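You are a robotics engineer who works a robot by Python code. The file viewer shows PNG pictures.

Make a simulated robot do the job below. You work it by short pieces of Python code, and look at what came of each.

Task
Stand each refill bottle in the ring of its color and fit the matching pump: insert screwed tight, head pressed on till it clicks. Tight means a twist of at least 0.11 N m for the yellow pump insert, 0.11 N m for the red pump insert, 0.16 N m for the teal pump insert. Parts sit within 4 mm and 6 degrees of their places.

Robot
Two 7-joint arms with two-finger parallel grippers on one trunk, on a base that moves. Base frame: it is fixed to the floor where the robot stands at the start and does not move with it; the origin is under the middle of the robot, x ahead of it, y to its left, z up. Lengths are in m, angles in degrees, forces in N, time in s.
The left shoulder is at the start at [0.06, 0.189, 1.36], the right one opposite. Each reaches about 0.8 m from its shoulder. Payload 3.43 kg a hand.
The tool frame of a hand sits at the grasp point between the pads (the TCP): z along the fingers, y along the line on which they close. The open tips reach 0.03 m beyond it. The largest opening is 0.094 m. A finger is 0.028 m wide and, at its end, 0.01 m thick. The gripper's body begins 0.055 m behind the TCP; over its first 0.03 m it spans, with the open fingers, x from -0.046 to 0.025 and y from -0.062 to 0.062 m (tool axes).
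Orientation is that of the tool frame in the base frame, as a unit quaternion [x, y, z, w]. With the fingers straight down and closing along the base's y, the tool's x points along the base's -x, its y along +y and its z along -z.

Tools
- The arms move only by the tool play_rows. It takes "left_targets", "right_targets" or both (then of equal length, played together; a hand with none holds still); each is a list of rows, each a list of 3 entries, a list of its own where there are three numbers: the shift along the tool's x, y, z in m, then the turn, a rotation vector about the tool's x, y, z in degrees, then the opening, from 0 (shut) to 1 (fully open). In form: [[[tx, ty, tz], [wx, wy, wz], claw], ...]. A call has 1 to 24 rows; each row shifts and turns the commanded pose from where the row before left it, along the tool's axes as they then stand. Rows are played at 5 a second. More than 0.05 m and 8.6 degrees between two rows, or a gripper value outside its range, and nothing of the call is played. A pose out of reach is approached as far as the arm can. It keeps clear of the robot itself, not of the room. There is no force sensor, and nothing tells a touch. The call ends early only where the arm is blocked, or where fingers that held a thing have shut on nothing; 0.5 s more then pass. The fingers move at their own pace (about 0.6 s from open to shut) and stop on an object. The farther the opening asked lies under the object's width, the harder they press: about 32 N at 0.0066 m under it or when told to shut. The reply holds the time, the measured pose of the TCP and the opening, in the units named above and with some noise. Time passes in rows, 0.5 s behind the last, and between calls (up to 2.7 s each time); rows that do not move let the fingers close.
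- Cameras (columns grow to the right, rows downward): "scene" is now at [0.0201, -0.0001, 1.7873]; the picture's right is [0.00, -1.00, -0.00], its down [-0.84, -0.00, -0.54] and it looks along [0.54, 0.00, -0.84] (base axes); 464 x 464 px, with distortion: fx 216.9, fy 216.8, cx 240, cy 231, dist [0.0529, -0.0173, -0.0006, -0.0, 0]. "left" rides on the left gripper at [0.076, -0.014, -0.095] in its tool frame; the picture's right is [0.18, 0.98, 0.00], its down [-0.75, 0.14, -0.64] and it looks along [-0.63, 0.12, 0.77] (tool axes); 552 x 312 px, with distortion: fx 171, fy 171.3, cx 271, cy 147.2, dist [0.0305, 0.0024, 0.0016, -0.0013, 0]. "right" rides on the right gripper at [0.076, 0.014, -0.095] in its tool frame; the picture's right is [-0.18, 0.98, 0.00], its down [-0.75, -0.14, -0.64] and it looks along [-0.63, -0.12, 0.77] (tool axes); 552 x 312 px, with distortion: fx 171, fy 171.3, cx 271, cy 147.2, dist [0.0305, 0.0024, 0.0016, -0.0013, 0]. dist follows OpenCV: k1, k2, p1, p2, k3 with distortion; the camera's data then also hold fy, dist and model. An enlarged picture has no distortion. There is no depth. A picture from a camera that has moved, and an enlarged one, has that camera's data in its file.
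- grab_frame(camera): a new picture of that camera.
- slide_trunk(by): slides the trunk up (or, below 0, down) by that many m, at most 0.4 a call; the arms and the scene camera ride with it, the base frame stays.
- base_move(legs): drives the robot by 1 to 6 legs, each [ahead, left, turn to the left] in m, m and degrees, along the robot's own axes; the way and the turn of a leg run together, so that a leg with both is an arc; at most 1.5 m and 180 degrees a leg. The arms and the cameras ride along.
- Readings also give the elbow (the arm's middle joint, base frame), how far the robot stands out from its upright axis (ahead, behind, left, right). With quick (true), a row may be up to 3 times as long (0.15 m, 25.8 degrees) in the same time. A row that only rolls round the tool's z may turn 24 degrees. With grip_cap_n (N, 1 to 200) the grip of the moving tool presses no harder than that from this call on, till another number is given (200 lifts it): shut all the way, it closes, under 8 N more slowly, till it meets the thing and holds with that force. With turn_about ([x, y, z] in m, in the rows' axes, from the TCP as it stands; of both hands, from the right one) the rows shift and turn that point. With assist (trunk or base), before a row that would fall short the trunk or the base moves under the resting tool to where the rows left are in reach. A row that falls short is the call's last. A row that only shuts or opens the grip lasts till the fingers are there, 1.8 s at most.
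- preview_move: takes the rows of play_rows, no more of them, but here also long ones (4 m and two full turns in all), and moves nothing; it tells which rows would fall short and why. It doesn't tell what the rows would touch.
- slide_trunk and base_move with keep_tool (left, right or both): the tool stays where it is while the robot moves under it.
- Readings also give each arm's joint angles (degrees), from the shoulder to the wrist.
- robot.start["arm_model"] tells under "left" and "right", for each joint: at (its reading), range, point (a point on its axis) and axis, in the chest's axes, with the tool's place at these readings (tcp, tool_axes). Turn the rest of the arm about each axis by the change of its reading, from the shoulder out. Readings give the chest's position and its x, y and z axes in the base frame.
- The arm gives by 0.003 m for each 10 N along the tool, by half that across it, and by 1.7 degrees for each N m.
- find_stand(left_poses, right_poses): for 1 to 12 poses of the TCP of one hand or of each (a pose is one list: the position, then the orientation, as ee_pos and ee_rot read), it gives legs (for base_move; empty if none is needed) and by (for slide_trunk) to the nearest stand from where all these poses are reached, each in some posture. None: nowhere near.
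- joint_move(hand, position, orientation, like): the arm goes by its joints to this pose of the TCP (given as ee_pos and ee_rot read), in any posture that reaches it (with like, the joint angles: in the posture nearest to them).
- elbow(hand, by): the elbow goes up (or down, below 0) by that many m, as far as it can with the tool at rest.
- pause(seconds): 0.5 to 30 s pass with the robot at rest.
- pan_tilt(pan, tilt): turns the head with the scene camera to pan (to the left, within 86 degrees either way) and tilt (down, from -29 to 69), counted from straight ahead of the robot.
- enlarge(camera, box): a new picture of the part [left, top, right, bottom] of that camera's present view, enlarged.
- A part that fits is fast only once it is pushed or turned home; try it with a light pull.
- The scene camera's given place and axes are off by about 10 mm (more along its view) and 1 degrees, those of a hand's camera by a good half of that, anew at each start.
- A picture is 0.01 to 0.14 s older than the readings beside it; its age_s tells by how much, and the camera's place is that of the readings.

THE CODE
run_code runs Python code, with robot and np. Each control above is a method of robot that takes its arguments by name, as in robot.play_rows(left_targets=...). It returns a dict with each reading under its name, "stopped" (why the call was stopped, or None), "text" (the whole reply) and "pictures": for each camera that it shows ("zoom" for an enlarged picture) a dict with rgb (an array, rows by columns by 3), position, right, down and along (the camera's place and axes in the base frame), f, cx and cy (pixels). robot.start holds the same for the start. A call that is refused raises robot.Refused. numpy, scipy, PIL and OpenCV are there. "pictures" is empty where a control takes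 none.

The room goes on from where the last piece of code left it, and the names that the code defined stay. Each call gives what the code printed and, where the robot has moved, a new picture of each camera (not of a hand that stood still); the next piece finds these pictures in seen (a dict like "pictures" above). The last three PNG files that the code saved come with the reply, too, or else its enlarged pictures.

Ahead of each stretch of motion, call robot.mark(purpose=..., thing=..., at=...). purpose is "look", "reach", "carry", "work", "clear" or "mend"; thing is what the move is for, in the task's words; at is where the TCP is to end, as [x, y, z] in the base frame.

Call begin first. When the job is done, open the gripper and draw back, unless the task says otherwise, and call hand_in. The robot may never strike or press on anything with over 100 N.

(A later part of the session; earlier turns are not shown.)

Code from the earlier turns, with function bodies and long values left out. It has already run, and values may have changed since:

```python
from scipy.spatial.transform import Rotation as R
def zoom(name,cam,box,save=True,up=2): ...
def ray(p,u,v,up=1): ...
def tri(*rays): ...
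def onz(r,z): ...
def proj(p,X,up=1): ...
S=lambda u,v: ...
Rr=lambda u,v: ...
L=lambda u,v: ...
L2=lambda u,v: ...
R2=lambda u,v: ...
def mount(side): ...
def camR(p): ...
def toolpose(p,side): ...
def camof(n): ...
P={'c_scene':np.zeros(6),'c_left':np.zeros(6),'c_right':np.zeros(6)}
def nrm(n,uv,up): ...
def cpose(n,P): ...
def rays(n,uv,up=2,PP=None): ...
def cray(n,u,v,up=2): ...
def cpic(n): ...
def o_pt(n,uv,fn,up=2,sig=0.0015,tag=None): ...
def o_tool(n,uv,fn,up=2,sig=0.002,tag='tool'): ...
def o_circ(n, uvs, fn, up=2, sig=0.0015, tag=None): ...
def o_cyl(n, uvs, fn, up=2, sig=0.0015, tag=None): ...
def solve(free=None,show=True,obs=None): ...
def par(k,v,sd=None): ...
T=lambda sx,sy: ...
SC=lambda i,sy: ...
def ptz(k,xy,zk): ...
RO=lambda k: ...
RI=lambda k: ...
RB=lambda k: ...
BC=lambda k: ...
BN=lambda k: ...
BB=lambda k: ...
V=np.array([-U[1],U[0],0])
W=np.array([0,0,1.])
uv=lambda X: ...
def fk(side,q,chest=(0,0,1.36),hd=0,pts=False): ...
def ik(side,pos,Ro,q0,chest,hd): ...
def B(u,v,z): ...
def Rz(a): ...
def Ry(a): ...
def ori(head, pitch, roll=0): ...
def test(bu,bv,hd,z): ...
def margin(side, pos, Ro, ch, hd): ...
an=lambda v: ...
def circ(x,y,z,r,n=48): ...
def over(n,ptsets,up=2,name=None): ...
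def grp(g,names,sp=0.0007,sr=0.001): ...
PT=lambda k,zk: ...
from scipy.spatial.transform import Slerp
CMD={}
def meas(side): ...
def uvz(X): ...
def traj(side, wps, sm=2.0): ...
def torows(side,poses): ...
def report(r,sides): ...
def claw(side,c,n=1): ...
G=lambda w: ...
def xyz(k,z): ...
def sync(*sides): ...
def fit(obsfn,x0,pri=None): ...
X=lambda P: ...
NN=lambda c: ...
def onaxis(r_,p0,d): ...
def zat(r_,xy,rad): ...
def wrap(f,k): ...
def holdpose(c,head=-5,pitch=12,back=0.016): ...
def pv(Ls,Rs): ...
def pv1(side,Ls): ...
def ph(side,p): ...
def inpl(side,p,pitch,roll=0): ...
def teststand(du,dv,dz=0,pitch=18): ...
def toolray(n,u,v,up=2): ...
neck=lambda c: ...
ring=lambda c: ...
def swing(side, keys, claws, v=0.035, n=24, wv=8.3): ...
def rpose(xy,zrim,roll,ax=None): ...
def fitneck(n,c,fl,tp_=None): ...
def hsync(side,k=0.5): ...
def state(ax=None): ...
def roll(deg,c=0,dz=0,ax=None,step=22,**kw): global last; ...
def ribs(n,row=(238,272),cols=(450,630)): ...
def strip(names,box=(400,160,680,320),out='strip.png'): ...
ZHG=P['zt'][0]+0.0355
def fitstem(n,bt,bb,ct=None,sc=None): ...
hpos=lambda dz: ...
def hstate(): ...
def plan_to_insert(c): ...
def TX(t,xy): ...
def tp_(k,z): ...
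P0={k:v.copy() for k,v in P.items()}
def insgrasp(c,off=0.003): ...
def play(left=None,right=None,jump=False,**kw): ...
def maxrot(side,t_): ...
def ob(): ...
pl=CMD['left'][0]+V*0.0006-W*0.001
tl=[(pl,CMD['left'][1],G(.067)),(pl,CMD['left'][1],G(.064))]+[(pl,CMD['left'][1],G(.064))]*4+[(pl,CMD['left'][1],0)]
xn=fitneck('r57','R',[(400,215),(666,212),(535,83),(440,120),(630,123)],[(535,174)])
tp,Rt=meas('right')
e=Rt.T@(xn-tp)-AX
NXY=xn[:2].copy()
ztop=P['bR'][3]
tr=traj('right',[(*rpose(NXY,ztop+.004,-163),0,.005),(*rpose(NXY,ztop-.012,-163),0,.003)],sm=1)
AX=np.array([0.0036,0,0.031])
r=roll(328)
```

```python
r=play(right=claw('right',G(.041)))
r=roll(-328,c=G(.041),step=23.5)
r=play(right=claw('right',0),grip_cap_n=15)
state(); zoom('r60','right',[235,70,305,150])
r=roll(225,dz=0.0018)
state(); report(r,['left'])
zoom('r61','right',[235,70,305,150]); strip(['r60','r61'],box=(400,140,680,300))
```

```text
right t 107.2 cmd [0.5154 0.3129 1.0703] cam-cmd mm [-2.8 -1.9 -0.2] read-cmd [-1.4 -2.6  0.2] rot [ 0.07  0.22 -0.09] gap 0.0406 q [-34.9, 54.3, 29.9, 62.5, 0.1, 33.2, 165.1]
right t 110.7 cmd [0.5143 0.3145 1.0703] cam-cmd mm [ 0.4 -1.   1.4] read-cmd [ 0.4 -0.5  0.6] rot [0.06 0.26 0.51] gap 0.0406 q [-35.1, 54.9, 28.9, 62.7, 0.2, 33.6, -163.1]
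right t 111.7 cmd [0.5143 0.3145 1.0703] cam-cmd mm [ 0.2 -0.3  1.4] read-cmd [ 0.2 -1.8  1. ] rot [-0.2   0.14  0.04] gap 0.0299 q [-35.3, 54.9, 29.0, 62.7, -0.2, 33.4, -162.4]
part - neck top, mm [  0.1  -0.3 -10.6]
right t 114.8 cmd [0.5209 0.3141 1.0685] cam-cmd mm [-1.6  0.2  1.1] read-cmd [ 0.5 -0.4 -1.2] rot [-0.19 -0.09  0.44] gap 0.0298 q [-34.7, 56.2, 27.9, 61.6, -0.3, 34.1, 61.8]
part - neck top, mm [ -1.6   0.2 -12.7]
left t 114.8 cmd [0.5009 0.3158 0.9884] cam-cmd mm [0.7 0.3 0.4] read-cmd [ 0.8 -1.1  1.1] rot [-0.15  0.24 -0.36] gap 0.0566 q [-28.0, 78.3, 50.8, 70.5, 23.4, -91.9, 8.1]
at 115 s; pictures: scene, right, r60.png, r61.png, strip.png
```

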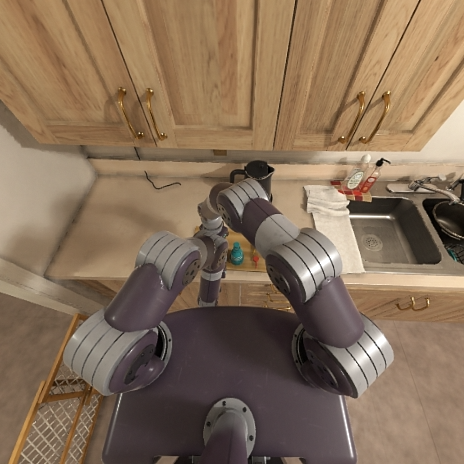

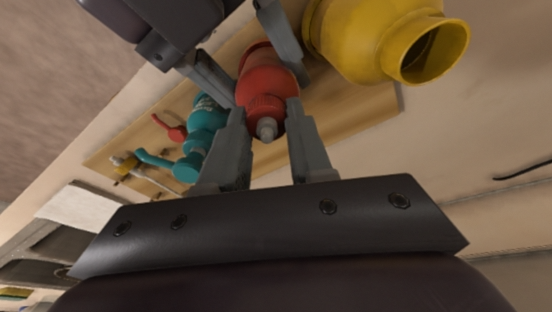

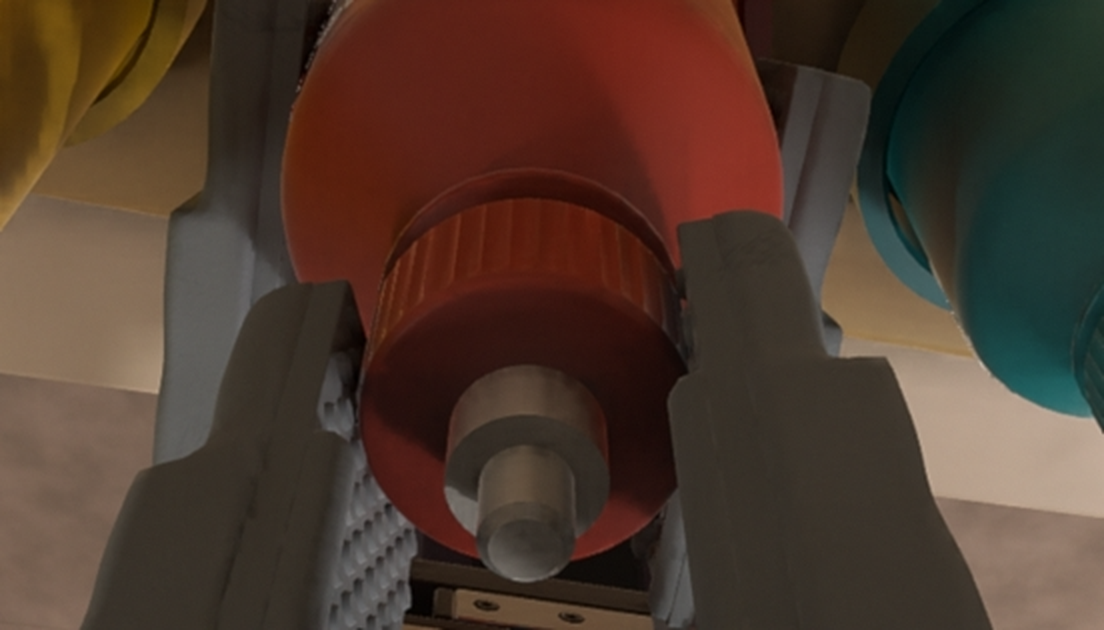

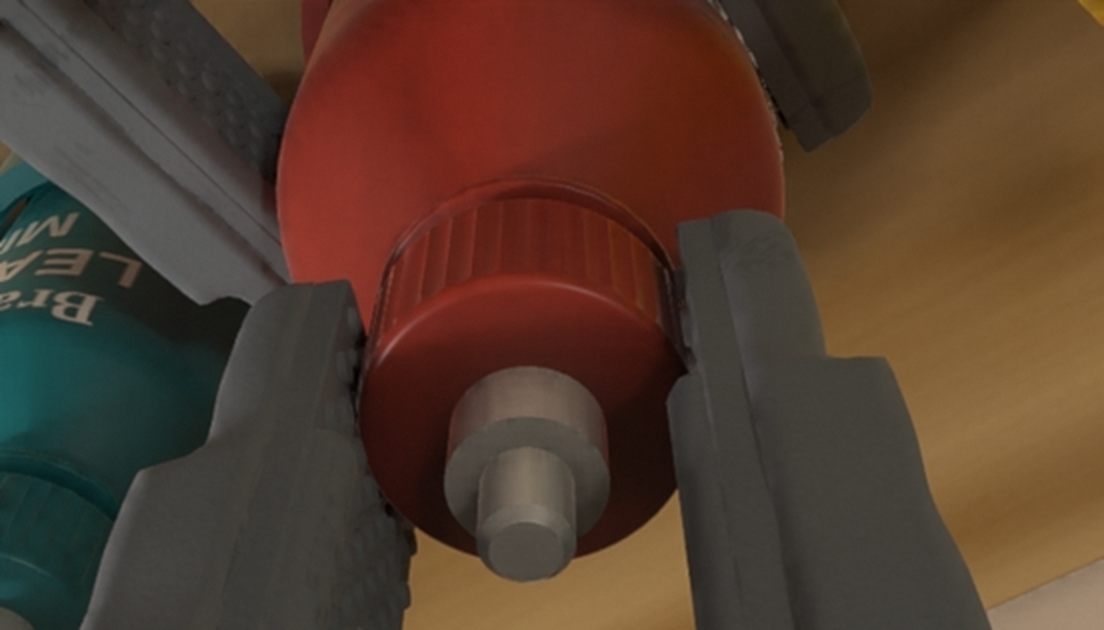

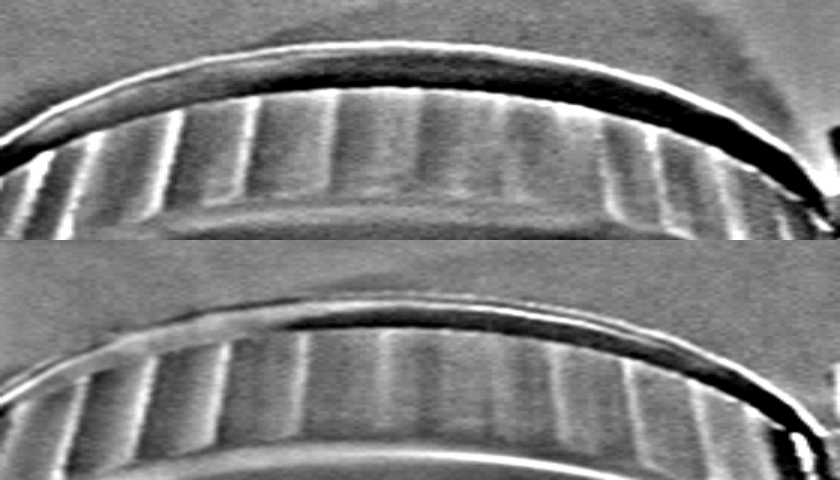

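```python
robot.mark(purpose='clear',thing='red pump insert',at=(CMD['right'][0]+W*.05).tolist())
r=play(right=claw('right',G(.042))); report(r,['left'])
zoom('r62','right',[235,70,305,150])
print('teal head',uvz(onz(cray('s52',27,407),1.0593)),'spout tip',uvz(onz(cray('s52',76,519),1.05)),'red head',uvz(onz(cray('s52',253,577),P['zh'][0])),uv(P['hR']))
Oh=ori(14,90); hg=xyz('hR',ZHG); p0,R0=CMD['right']
sl=Slerp([0,1],R.from_matrix([R0,Oh]))
tr=traj('right',[(p0+W*.055,sl(.12).as_matrix(),None,.018),(hg-V*.008+W*.155,sl(.9).as_matrix(),None,.03),(hg-V*.004+W*.07,Oh,None,.03),(hg+W*.028,Oh,G(.04),.02)])
for p_,R_,c_ in tr: print(uvz(p_),round(c_*.094,3))
r=play(right=tr,preview=True); assert 'every row' in r['text']
robot.mark(purpose='reach',thing='red pump head',at=hg.tolist())
r=play(right=tr); report(r,['left'])
zoom('r63','right',[225,45,315,135]);zoom('s63','scene',[210,205,288,283])
```

```text
right t 115.3 cmd [0.5209 0.3141 1.0685] cam-cmd mm [-1.1  0.5  0.1] read-cmd [ 0.6  0.1 -1. ] rot [-0.35 -0.02  0.13] gap 0.042 q [-34.8, 56.4, 27.8, 61.5, -0.3, 34.3, 62.2]
left t 115.3 cmd [0.5009 0.3158 0.9884] cam-cmd mm [ 0.4 -2.2  2.1] read-cmd [ 0.8 -1.2  1.1] rot [0.18 0.11 0.19] gap 0.0566 q [-28.6, 78.3, 50.7, 70.5, 24.6, -91.6, 8.2]
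teal head [0.5152 0.2299 1.0593] spout tip [0.4786 0.2128 1.05  ] red head [0.5082 0.1468 0.9453] [0.5085 0.147 ]
[0.5209 0.3141 1.0731] 0.042
[0.5209 0.3141 1.0862] 0.042
[0.5209 0.3141 1.104 ] 0.042
[0.5205 0.3075 1.1176] 0.042
[0.519  0.287  1.1221] 0.042
[0.5169 0.2575 1.1208] 0.042
[0.5148 0.2279 1.1194] 0.042
[0.5127 0.1983 1.118 ] 0.042
[0.5106 0.1686 1.1166] 0.042
[0.5091 0.1472 1.1078] 0.042
[0.5085 0.1404 1.0855] 0.042
[0.5085 0.1418 1.0559] 0.042
[0.5085 0.1433 1.0295] 0.042
[0.5085 0.1451 1.0078] 0.041
[0.5085 0.1465 0.9934] 0.04
[0.5085 0.147  0.9882] 0.04
every row is in reach
right t 118.9 cmd [0.5085 0.147  0.9882] cam-cmd mm [-1.6 -2.6  0.2] read-cmd [-0.6 -3.3  0.9] rot [ 0.02 -0.12 -0.33] gap 0.042 q [-15.0, 56.1, 39.5, 69.7, 0.0, 14.5, 1.9]
left t 118.9 cmd [0.5009 0.3158 0.9884] cam-cmd mm [ 0.4 -2.6  2.1] read-cmd [ 0.8 -0.6  1.5] rot [0.18 0.1  0.14] gap 0.0566 q [-28.5, 78.3, 50.7, 70.5, 24.5, -91.6, 8.2]
at 119 s; pictures: scene, right, r62.png, r63.png, s63.png
```

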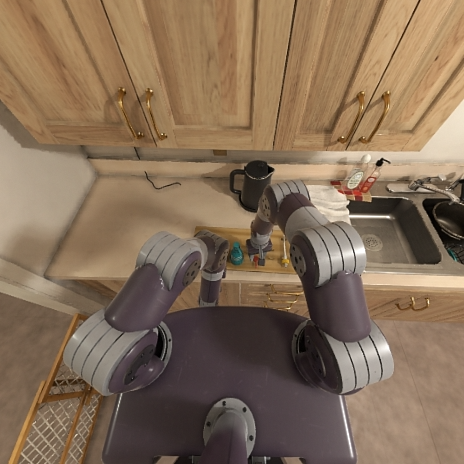

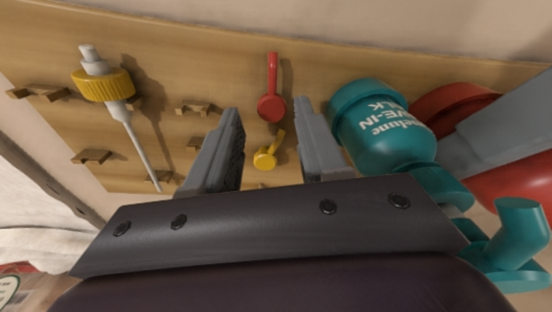

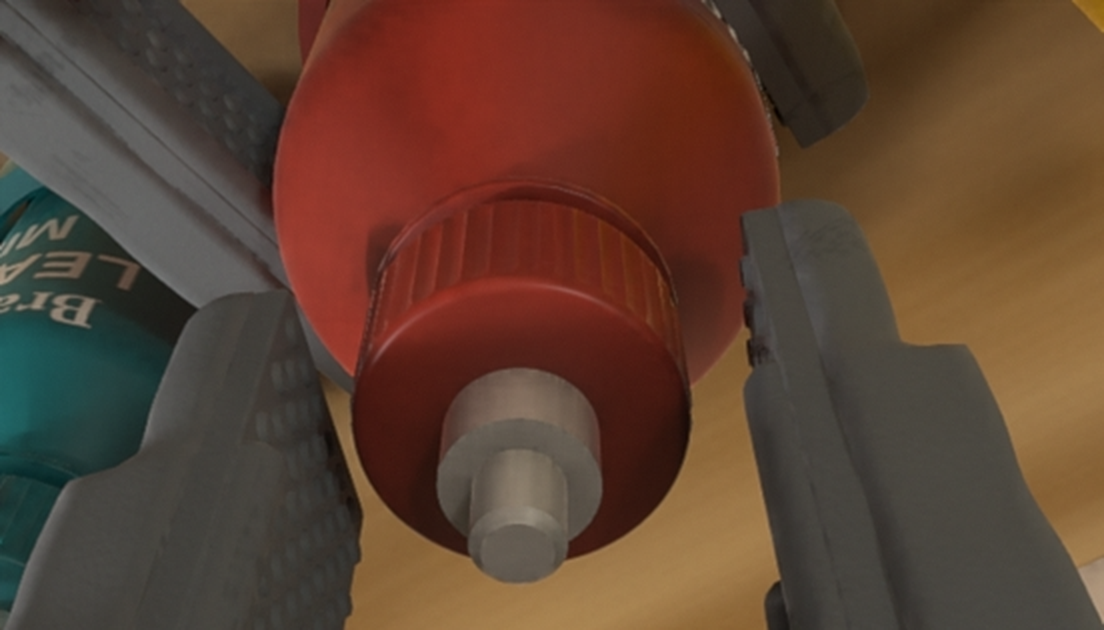

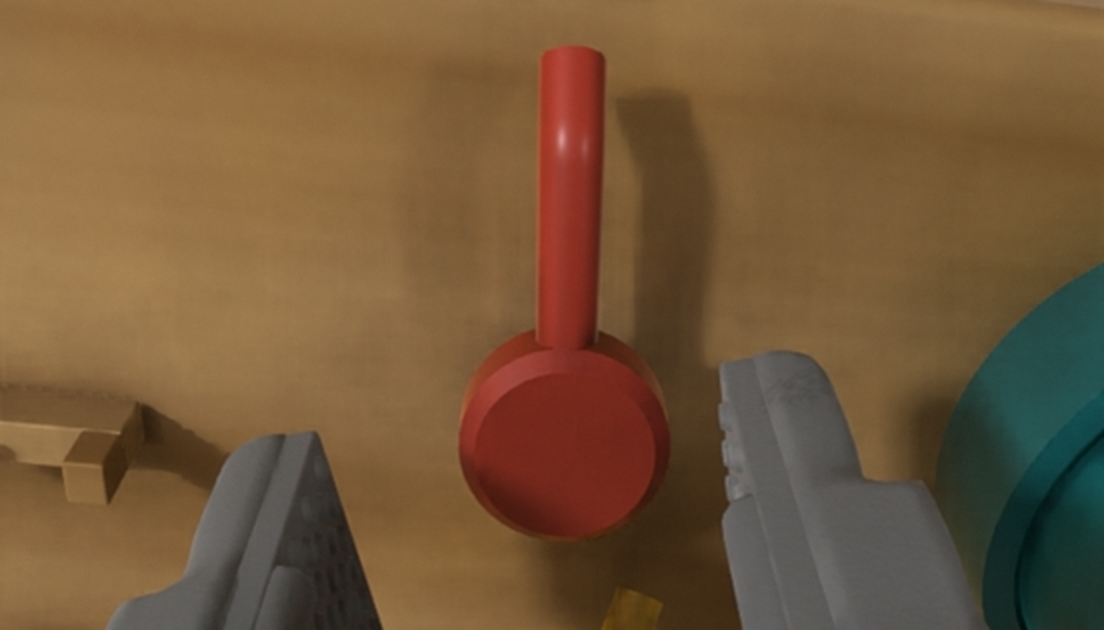

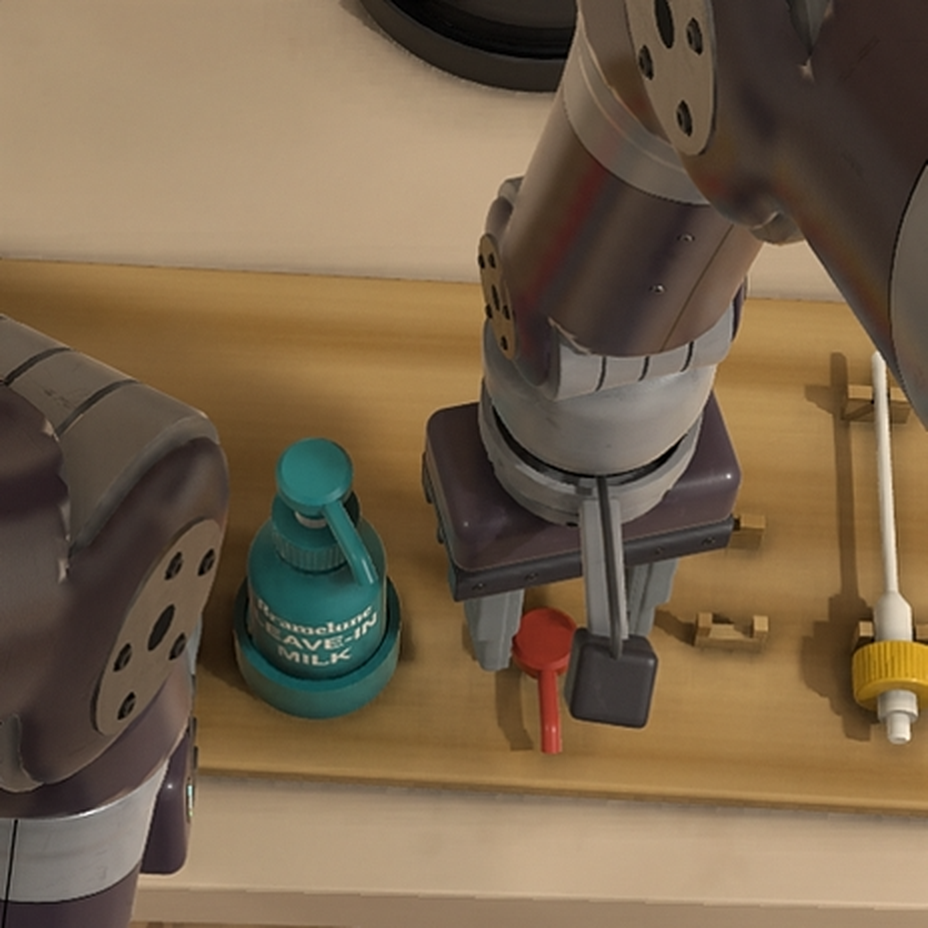

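```python
h=onz(cray('r63',564,452),P['zh'][0]); print('head',uvz(h),'model',uv(P['hR']))
zs=P['bR'][3]+0.0198
st=onz(cray('r62',519,551),zs); print('stem',uvz(st),'neck',uv(NXY))
hsync('right',0.8); hg=np.r_[h[:2],ZHG]
tr=traj('right',[(hg+W*.016,Oh,G(.038),.01),(hg,Oh,G(.036),.009)],sm=1.5)+[(hg,Oh,0)]
r=play(right=tr,grip_cap_n=200)
HG=meas('right')
zoom('r64','right',[235,60,305,155])
```

```text
head [0.5068 0.1473 0.9453] model [0.5085 0.147 ]
stem [0.517  0.3151 1.0711] neck [0.5177 0.3155]
right t 120.7 cmd [0.5068 0.1473 0.9602] cam-cmd mm [ 1.8  1.1 -0.3] read-cmd [0.1 0.8 1.9] rot [-0.04  0.15  0.13] gap 0.0245 q [-15.6, 62.3, 38.2, 65.0, 0.2, 14.5, 1.8]
at 121 s; pictures: scene, right, r64.png
```

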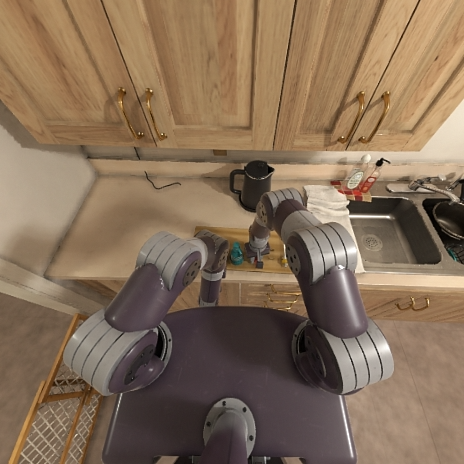

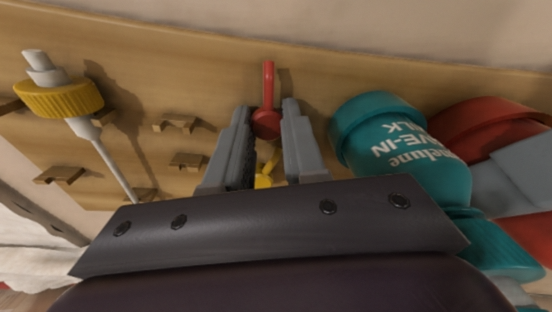

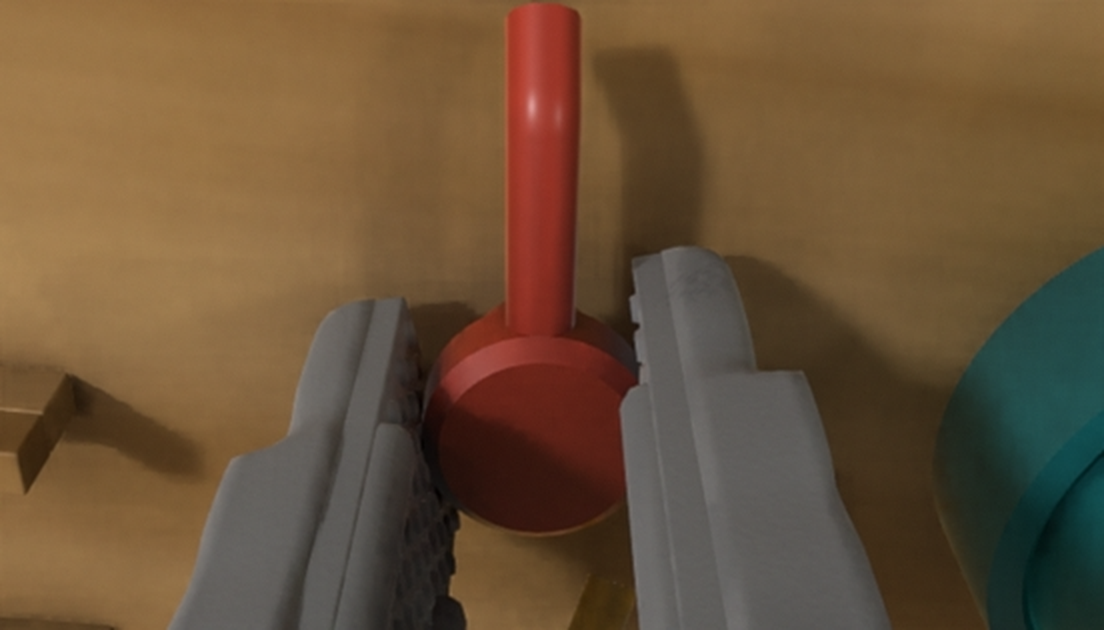

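```python
zt_=0.9605-P['zh'][0]; ht=onz(toolray('r64',534,447),zt_); print(ht)
HX=np.array([ht[0],ht[1],zt_+0.0206])
SXY=(st[:2]+NXY)/2; O0=Oh; Oh=ori(36,90); hsync('right')
hv=np.r_[SXY,zs+0.02]-Oh@HX; p0=CMD['right'][0]
tr=traj('right',[(p0+W*.022,None,0,.012),(p0-V*.005+W*.08,None,0,.03),(np.r_[(p0-V*.005)[:2],1.135],ori(18,90),0,.034),(hv+W*.01,Oh,0,.032),(hv,None,0,.01)])
robot.mark(purpose='carry',thing='red pump head',at=(hv-W*.028).tolist())
r=play(right=tr); report(r,['left'])
zoom('r65','right',[235,60,305,155])
```

```text
[ 0.0006 -0.0004  0.0152]
right t 124.2 cmd [0.5176 0.316  1.1269] cam-cmd mm [0.6 0.4 0. ] read-cmd [-0.6  0.4 -0.5] rot [-0.07  0.25  0.04] gap 0.0245 q [-35.2, 47.8, 27.3, 66.7, -0.1, 38.5, -0.1]
left t 124.2 cmd [0.5009 0.3158 0.9884] cam-cmd mm [ 0.3 -2.1  2. ] read-cmd [ 0.9 -0.1  1.5] rot [0.15 0.11 0.14] gap 0.0566 q [-28.5, 78.3, 50.7, 70.5, 24.5, -91.6, 8.2]
at 124 s; pictures: scene, right, r65.png
```

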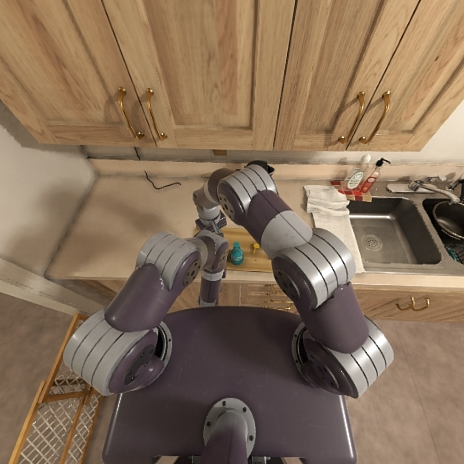

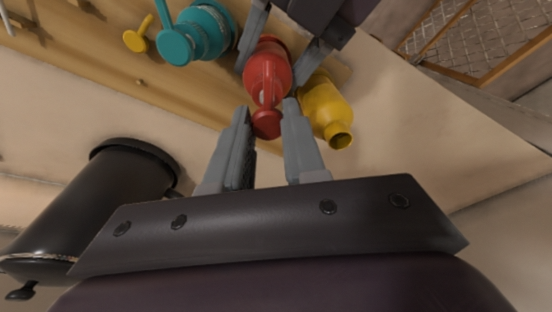

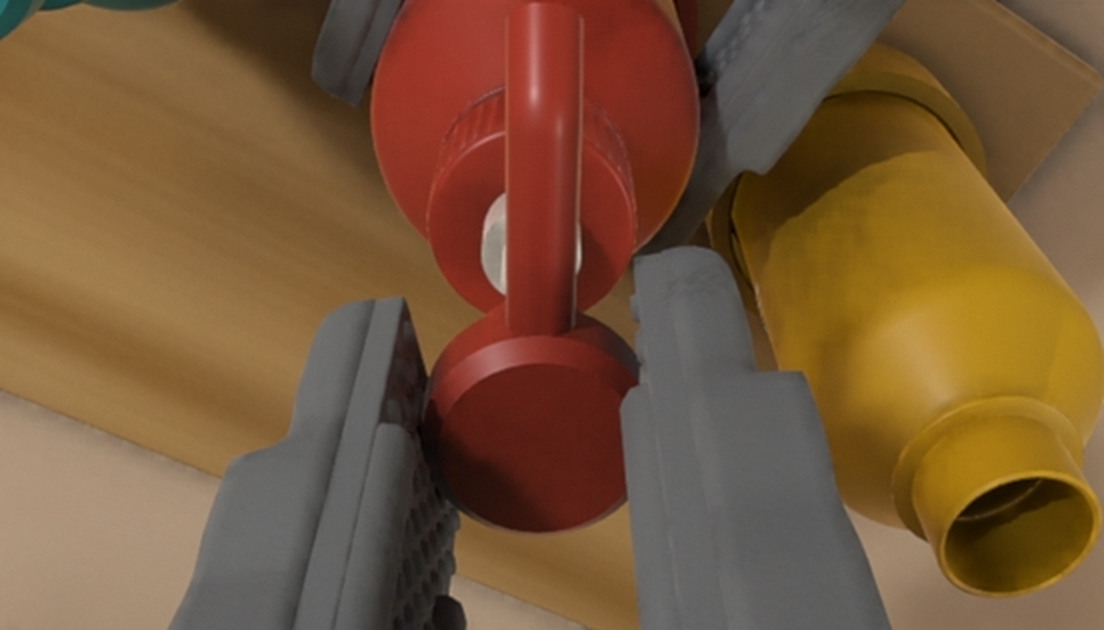

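```python
ht=onz(toolray('r65',536,447),zt_); HX=np.array([ht[0],ht[1]*0,zt_+0.0206])
xs=fitstem('r65',[(481,256),(582,254),(500,290)],[(503,194)],[(427,222),(637,220),(478,307),(590,306)])
tp,Rt=meas('right'); e=Rt.T@(xs-tp)-HX; print('stem',uvz(xs),'stem-socket',e.round(4))
def ob(): o_circ('r65',[(939,552),(1102,515),(1045,471),(1002,598)],lambda P:np.r_[P['_x'],0.0125],sig=.001)
xy_=fit(ob,[*P['nY'],P['bY'][3]],[.005,.005,.0005]); print('yellow neck',uvz(xy_)); P['nY']=xy_[:2].copy()
assert np.linalg.norm(e[:2])<0.003
hsync('right',0.6); SXY=xs[:2].copy(); zs=xs[2]
tr=traj('right',[(hpos(.005),Oh,0,.007),(hpos(-.005),Oh,0,.003)],sm=1)
r=play(right=tr); hstate()
zoom('r66','right',[235,60,305,155])
```

```text
_x [0.5883 0.1454 1.072 ] +- [0.5 0.1 1. ]
rms 0.6517513191767341
stem [0.5178 0.3148 1.072 ] stem-socket [ 0.0005 -0.0011  0.019 ]
_x [0.617  0.2264 1.0763] +- [0.4 0.4 0.5]
rms 0.5062115917931311
yellow neck [0.521  0.4007 1.0763]
right t 126.0 cmd [0.5182 0.3151 1.1028] cam-cmd mm [ 0.1 -0.4  2. ] read-cmd [-1.7  1.   2.5] rot [-0.16  0.19 -0.04] gap 0.0245 q [-35.1, 50.9, 27.5, 64.9, -0.1, 37.0, -0.2]
socket - stem tip, mm [ 0.  -0.5 -3. ]
at 126 s; pictures: scene, right, r66.png
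```

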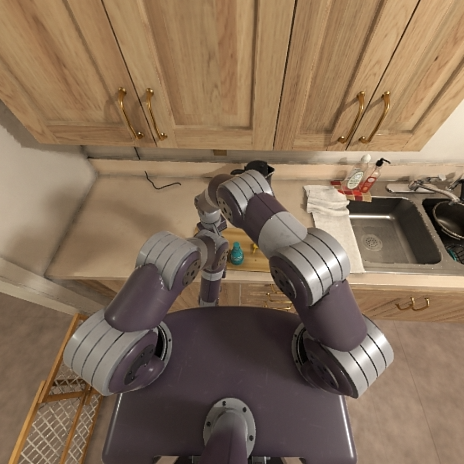

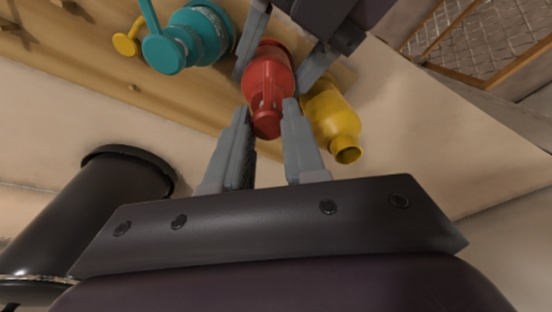

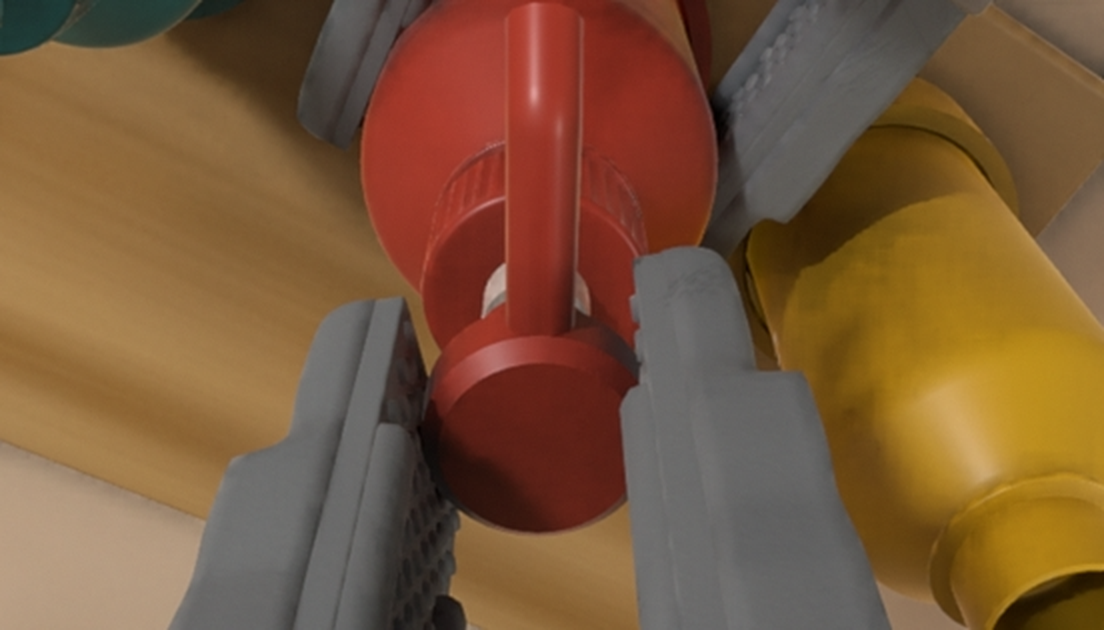

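```python
robot.mark(purpose='work',thing='red pump head',at=hpos(-.008).tolist())
r=play(right=traj('right',[(hpos(-.018),Oh,0,.003)],sm=0.5)); hstate(); report(r,['left'])
zoom('r67','right',[235,60,305,155])
r=play(right=traj('right',[(hpos(-.009),Oh,0,.006),(hpos(-.0052),Oh,0,.002)],sm=0.5)); hstate(); report(r,['left'])
zoom('r68','right',[235,60,305,155])
```

```text
right t 127.1 cmd [0.5182 0.3151 1.0898] cam-cmd mm [-0.2  1.5  9.9] read-cmd [-1.7  0.4  9.2] rot [-0.16  0.21 -0.01] gap 0.0245 q [-35.0, 52.2, 27.3, 64.0, 0.1, 36.8, -0.5]
socket - stem tip, mm [-0.3  1.4 -8.1]
left t 127.1 cmd [0.5009 0.3158 0.9884] cam-cmd mm [1.  0.2 0.4] read-cmd [1.7 0.2 2.5] rot [-0.22  0.22  0.24] gap 0.0566 q [-28.1, 78.5, 50.4, 70.2, 24.1, -91.2, 8.2]
right t 128.3 cmd [0.5182 0.3151 1.1026] cam-cmd mm [-0.9  0.9 -0.8] read-cmd [-0.5  0.7 -1.2] rot [-0.2   0.33 -0.06] gap 0.0245 q [-35.1, 51.4, 27.6, 64.7, -0.1, 36.7, -0.1]
socket - stem tip, mm [-1.1  0.7 -6. ]
left t 128.3 cmd [0.5009 0.3158 0.9884] cam-cmd mm [ 1.  -0.1  2.7] read-cmd [ 1.7 -1.1  2.7] rot [-0.22 -0.15  0.19] gap 0.0566 q [-28.5, 78.2, 50.7, 70.6, 24.5, -91.8, 8.4]
at 128 s; pictures: scene, right, r67.png, r68.png
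```

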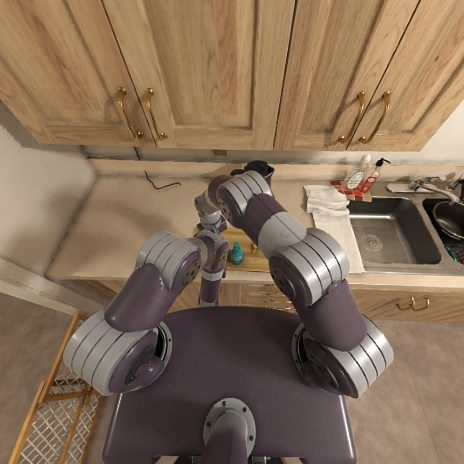

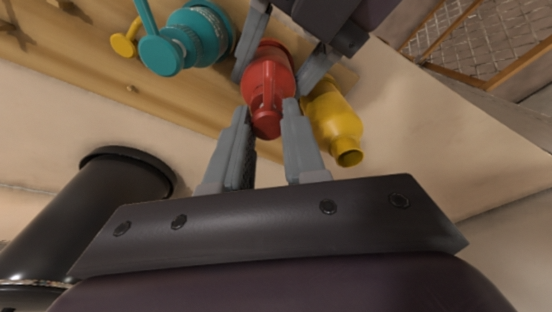

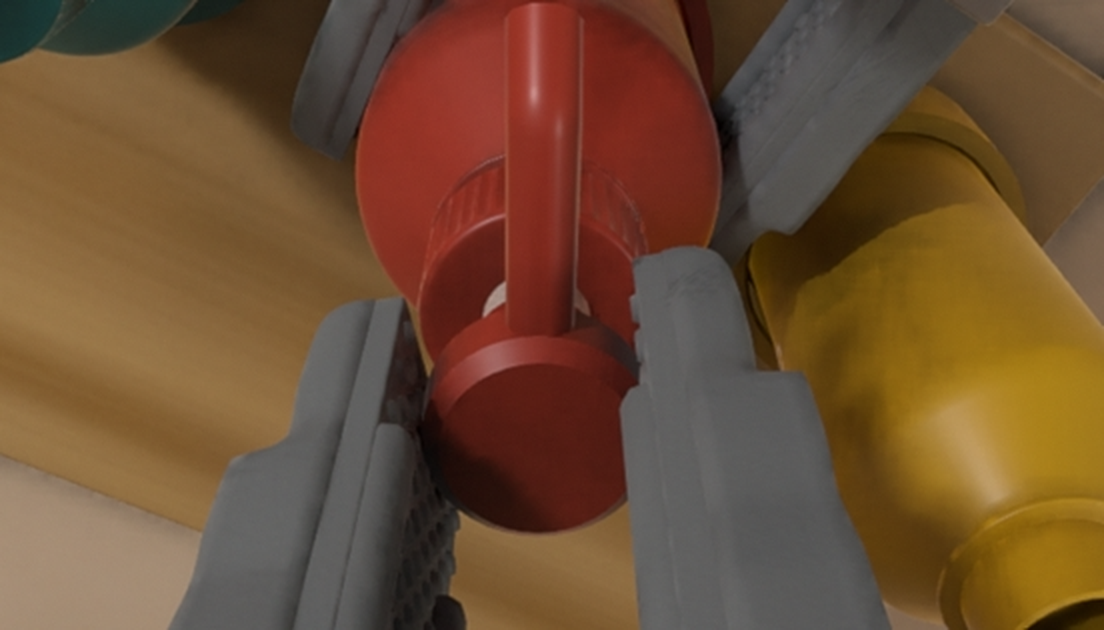

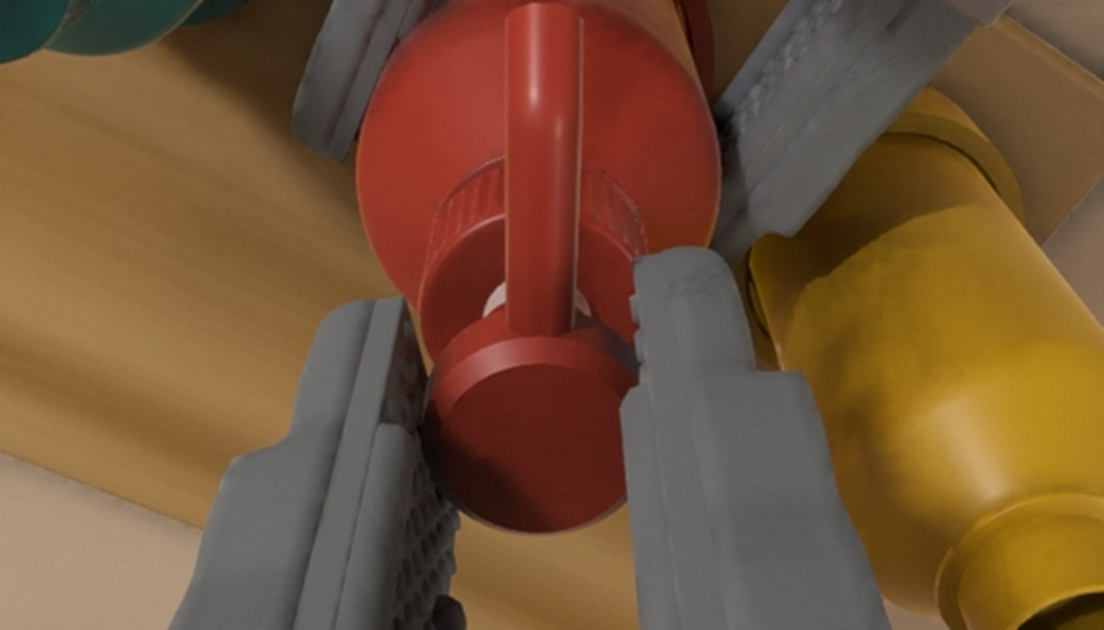

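```python
def oncyl(r_,xy,rad):
    o,d=r_; w=o[:2]-xy; a=d[:2]@d[:2]; b=w@d[:2]; c=w@w-rad*rad; t_=(-b-np.sqrt(max(b*b-a*c,0)))/a; X_=o+t_*d; e=uv(X_[:2]-xy); return round(float(np.degrees(np.arctan2(-e[1],-e[0]))),1),round(float(X_[2]),4)
def ob(): o_cyl('l35',[(409,265),(701,320)],lambda P:np.r_[P['_x'],0.0248])
x0=fit(ob,P0['nT'],[.001,.001]); print('before I',oncyl(cray('l35',558,378),x0,0.0248))
def ob(): o_cyl('l52',[(161,170),(178,320),(371,210),(370,330)],lambda P:np.r_[P['_x'],0.0248]);o_cyl('l50',[(323,185),(324,310),(490,215),(479,320)],lambda P:np.r_[P['_x'],0.0248])
x1=fit(ob,P['gT'][:2],[.002,.002]); print(uv(x1),'after I',oncyl(cray('l52',248,233),x1,0.0248),oncyl(cray('l50',400,240),x1,0.0248))
def ang(a,b): e=uv(b[:2]-a[:2]); return round(float(np.degrees(np.arctan2(-e[1],-e[0]))),1),np.linalg.norm(e).round(4)
tip,e=tri(cray('l53',280,523),cray('r53',885,527)); print('spout tip',uvz(tip),e)
print('spout before',ang(onz(cray('r42',540,461),1.0593),onz(cray('r42',460,41),tip[2])))
print('spout after',ang(x1,tip),ang(onz(cray('s63',313,468),1.0593),onz(cray('s63',368,581),tip[2])))
zoom('r69','right',[115,0,245,85]);zoom('l69','left',[85,60,215,230])
```

```text
_x [0.5406 0.0378] +- [0.6 0.3]
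rms 1.0051048443436017
before I (-5.8, 0.9628)
_x [0.5596 0.0665] +- [0.5 0.4]
rms 0.4292402443800953
[0.5141 0.2309] after I (-9.8, 0.9604) (-6.3, 0.9613)
spout tip [0.4774 0.212  1.0493] [0.0007, 0.0007]
spout before (30.0, np.float64(0.0414))
spout after (27.4, np.float64(0.0412)) (27.5, np.float64(0.0414))
at 128 s; pictures: r69.png, l69.png
```

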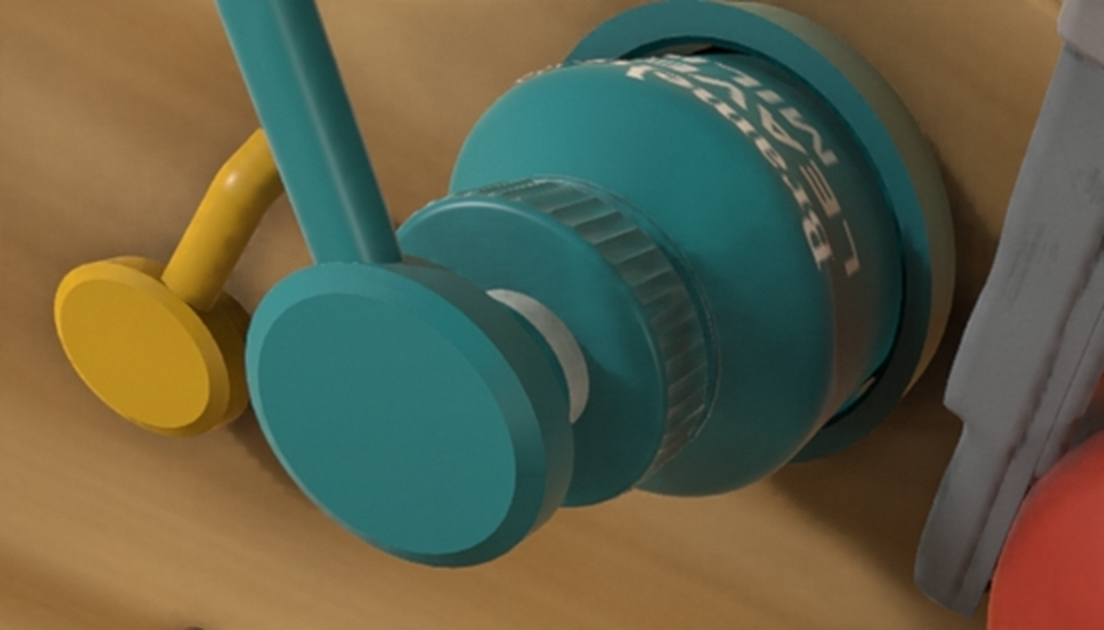

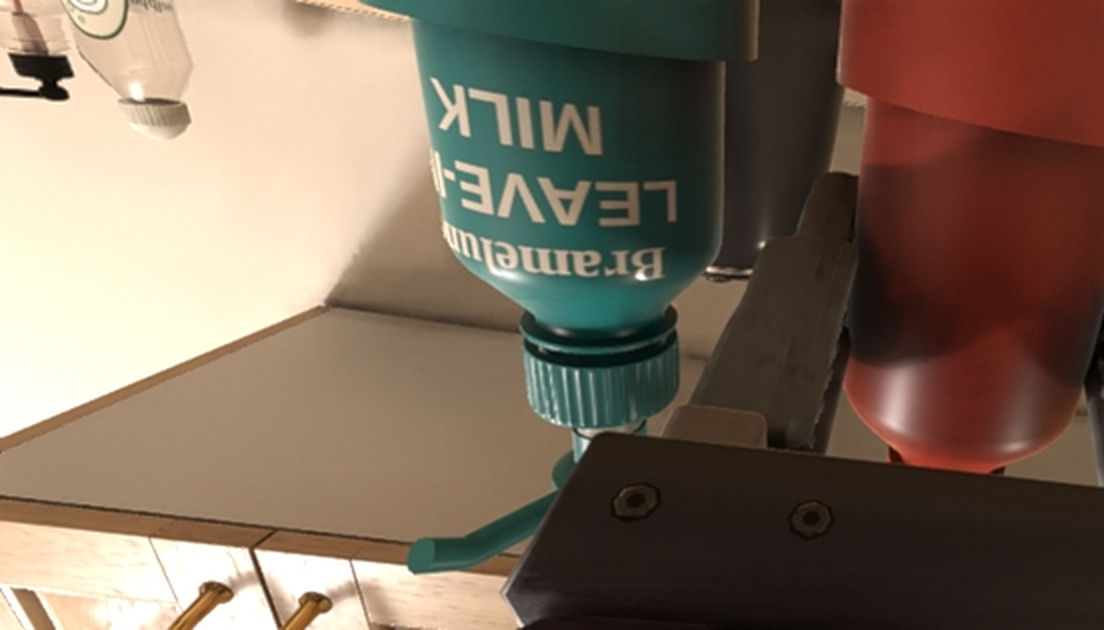

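```python
robot.mark(purpose='clear',thing='red pump head',at=(CMD['right'][0]+W*.03).tolist())
r=play(left=claw('left',G(.07)),right=claw('right',G(.042)))
assert r['left_finger_gap']>0.066 and r['right_finger_gap']>0.038
th,e=tri(cray('r69',392,423),cray('s63',313,468)); print('teal head top',uvz(th),e)
th=onz(cray('r69',392,423),1.0593); print(uvz(th)); TH=(th[:2]+x1)/2
hsync('left');hsync('right')
hp0,ho0=CMD['left']; hp,ho=holdpose('Y',-2.5,16)
tl=traj('left',[(hp0-ho0[:,2]*.062,ho0,G(.07),.014),(hp-ho[:,2]*.064,ho,G(.068),.02),(hp-ho[:,2]*.035,ho,G(.068),.012)],sm=1.2)
Oh=ori(27.5,90); hg=np.r_[TH,1.0593+0.0155]; p0,R0=CMD['right']
tr=traj('right',[(p0+W*.032,None,None,.014),(np.r_[TH,p0[2]+.026],Oh,None,.022),(hg+W*.024,Oh,None,.014)],sm=1.5)
for a_ in tl: print('L',uvz(a_[0]),round(a_[2]*.094,3))
for a_ in tr: print('R',uvz(a_[0]),round(a_[2]*.094,3))
r=play(left=tl,right=tr,preview=True)
```

```text
left t 128.8 cmd [0.5009 0.3158 0.9884] cam-cmd mm [ 0.6 -0.7  1.6] read-cmd [ 0.1 -1.8  1.9] rot [0.1  0.04 0.17] gap 0.0697 q [-28.8, 78.4, 50.7, 70.4, 24.8, -91.7, 8.2]
right t 128.8 cmd [0.5182 0.3151 1.1026] cam-cmd mm [0.3 2.  0.6] read-cmd [-0.7  1.9  0.3] rot [-0.27 -0.3  -0.14] gap 0.0425 q [-35.3, 50.9, 27.8, 65.0, -0.5, 36.2, 0.4]
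teal head top [0.5142 0.2318 1.0599] [0.0002, 0.0002]
[0.5143 0.2316 1.0593]
L [0.496  0.3157 0.9907] 0.07
L [0.4835 0.3163 0.9943] 0.07
L [0.4706 0.3168 0.998 ] 0.07
L [0.4577 0.3174 1.0017] 0.07
L [0.4457 0.3191 1.0054] 0.07
L [0.4421 0.3322 1.0097] 0.07
L [0.4426 0.3508 1.0142] 0.069
L [0.4432 0.3695 1.0187] 0.069
L [0.4437 0.3881 1.0232] 0.068
L [0.4468 0.4021 1.0258] 0.068
L [0.4568 0.4035 1.0234] 0.068
L [0.4675 0.403  1.0203] 0.068
L [0.472  0.4028 1.0191] 0.068
R [0.5184 0.3161 1.1075] 0.042
R [0.5184 0.3161 1.1199] 0.042
R [0.5182 0.3128 1.1312] 0.042
R [0.5174 0.2967 1.1335] 0.042
R [0.5163 0.2752 1.132 ] 0.042
R [0.5153 0.2537 1.1305] 0.042
R [0.5144 0.2361 1.1268] 0.042
R [0.5142 0.2313 1.1158] 0.042
R [0.5142 0.2313 1.1034] 0.042
R [0.5142 0.2313 1.0988] 0.042
every row is in reach
at 129 s; pictures: scene, right, left
```

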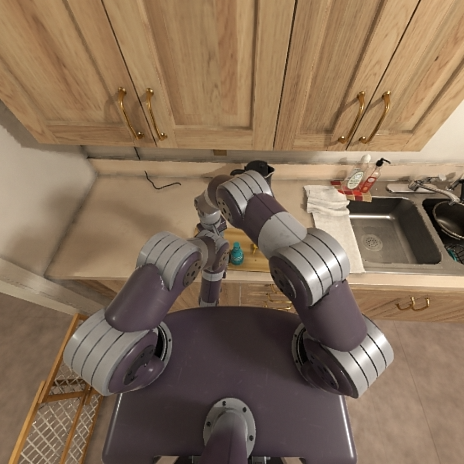

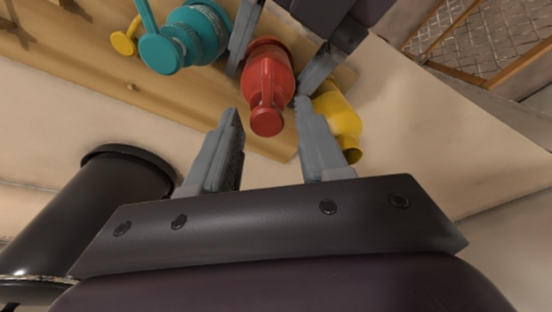

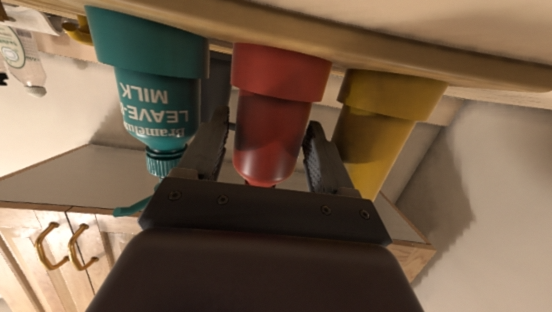

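```python
robot.mark(purpose='mend',thing='teal pump head',at=hg.tolist())
r=play(left=tl,right=tr)
zoom('r70','right',[235,60,305,155]);zoom('l70','left',[60,10,380,200]);zoom('s70','scene',[190,200,310,290])
```

```text
left t 131.9 cmd [0.472  0.4028 1.0191] cam-cmd mm [-0.9 -0.1  0.5] read-cmd [-1.7  0.7  0.8] rot [0.01 0.02 0.19] gap 0.0697 q [-3.2, 70.1, 61.3, 77.5, 0.3, -102.8, 0.0]
right t 131.9 cmd [0.5142 0.2313 1.0988] cam-cmd mm [-0.5  0.3  1. ] read-cmd [-1.  -0.   1.8] rot [-0.21 -0.08  0.02] gap 0.0425 q [-26.2, 41.7, 35.5, 74.7, -0.4, 28.1, -0.4]
at 132 s; pictures: scene, right, left, r70.png, l70.png, s70.png
```

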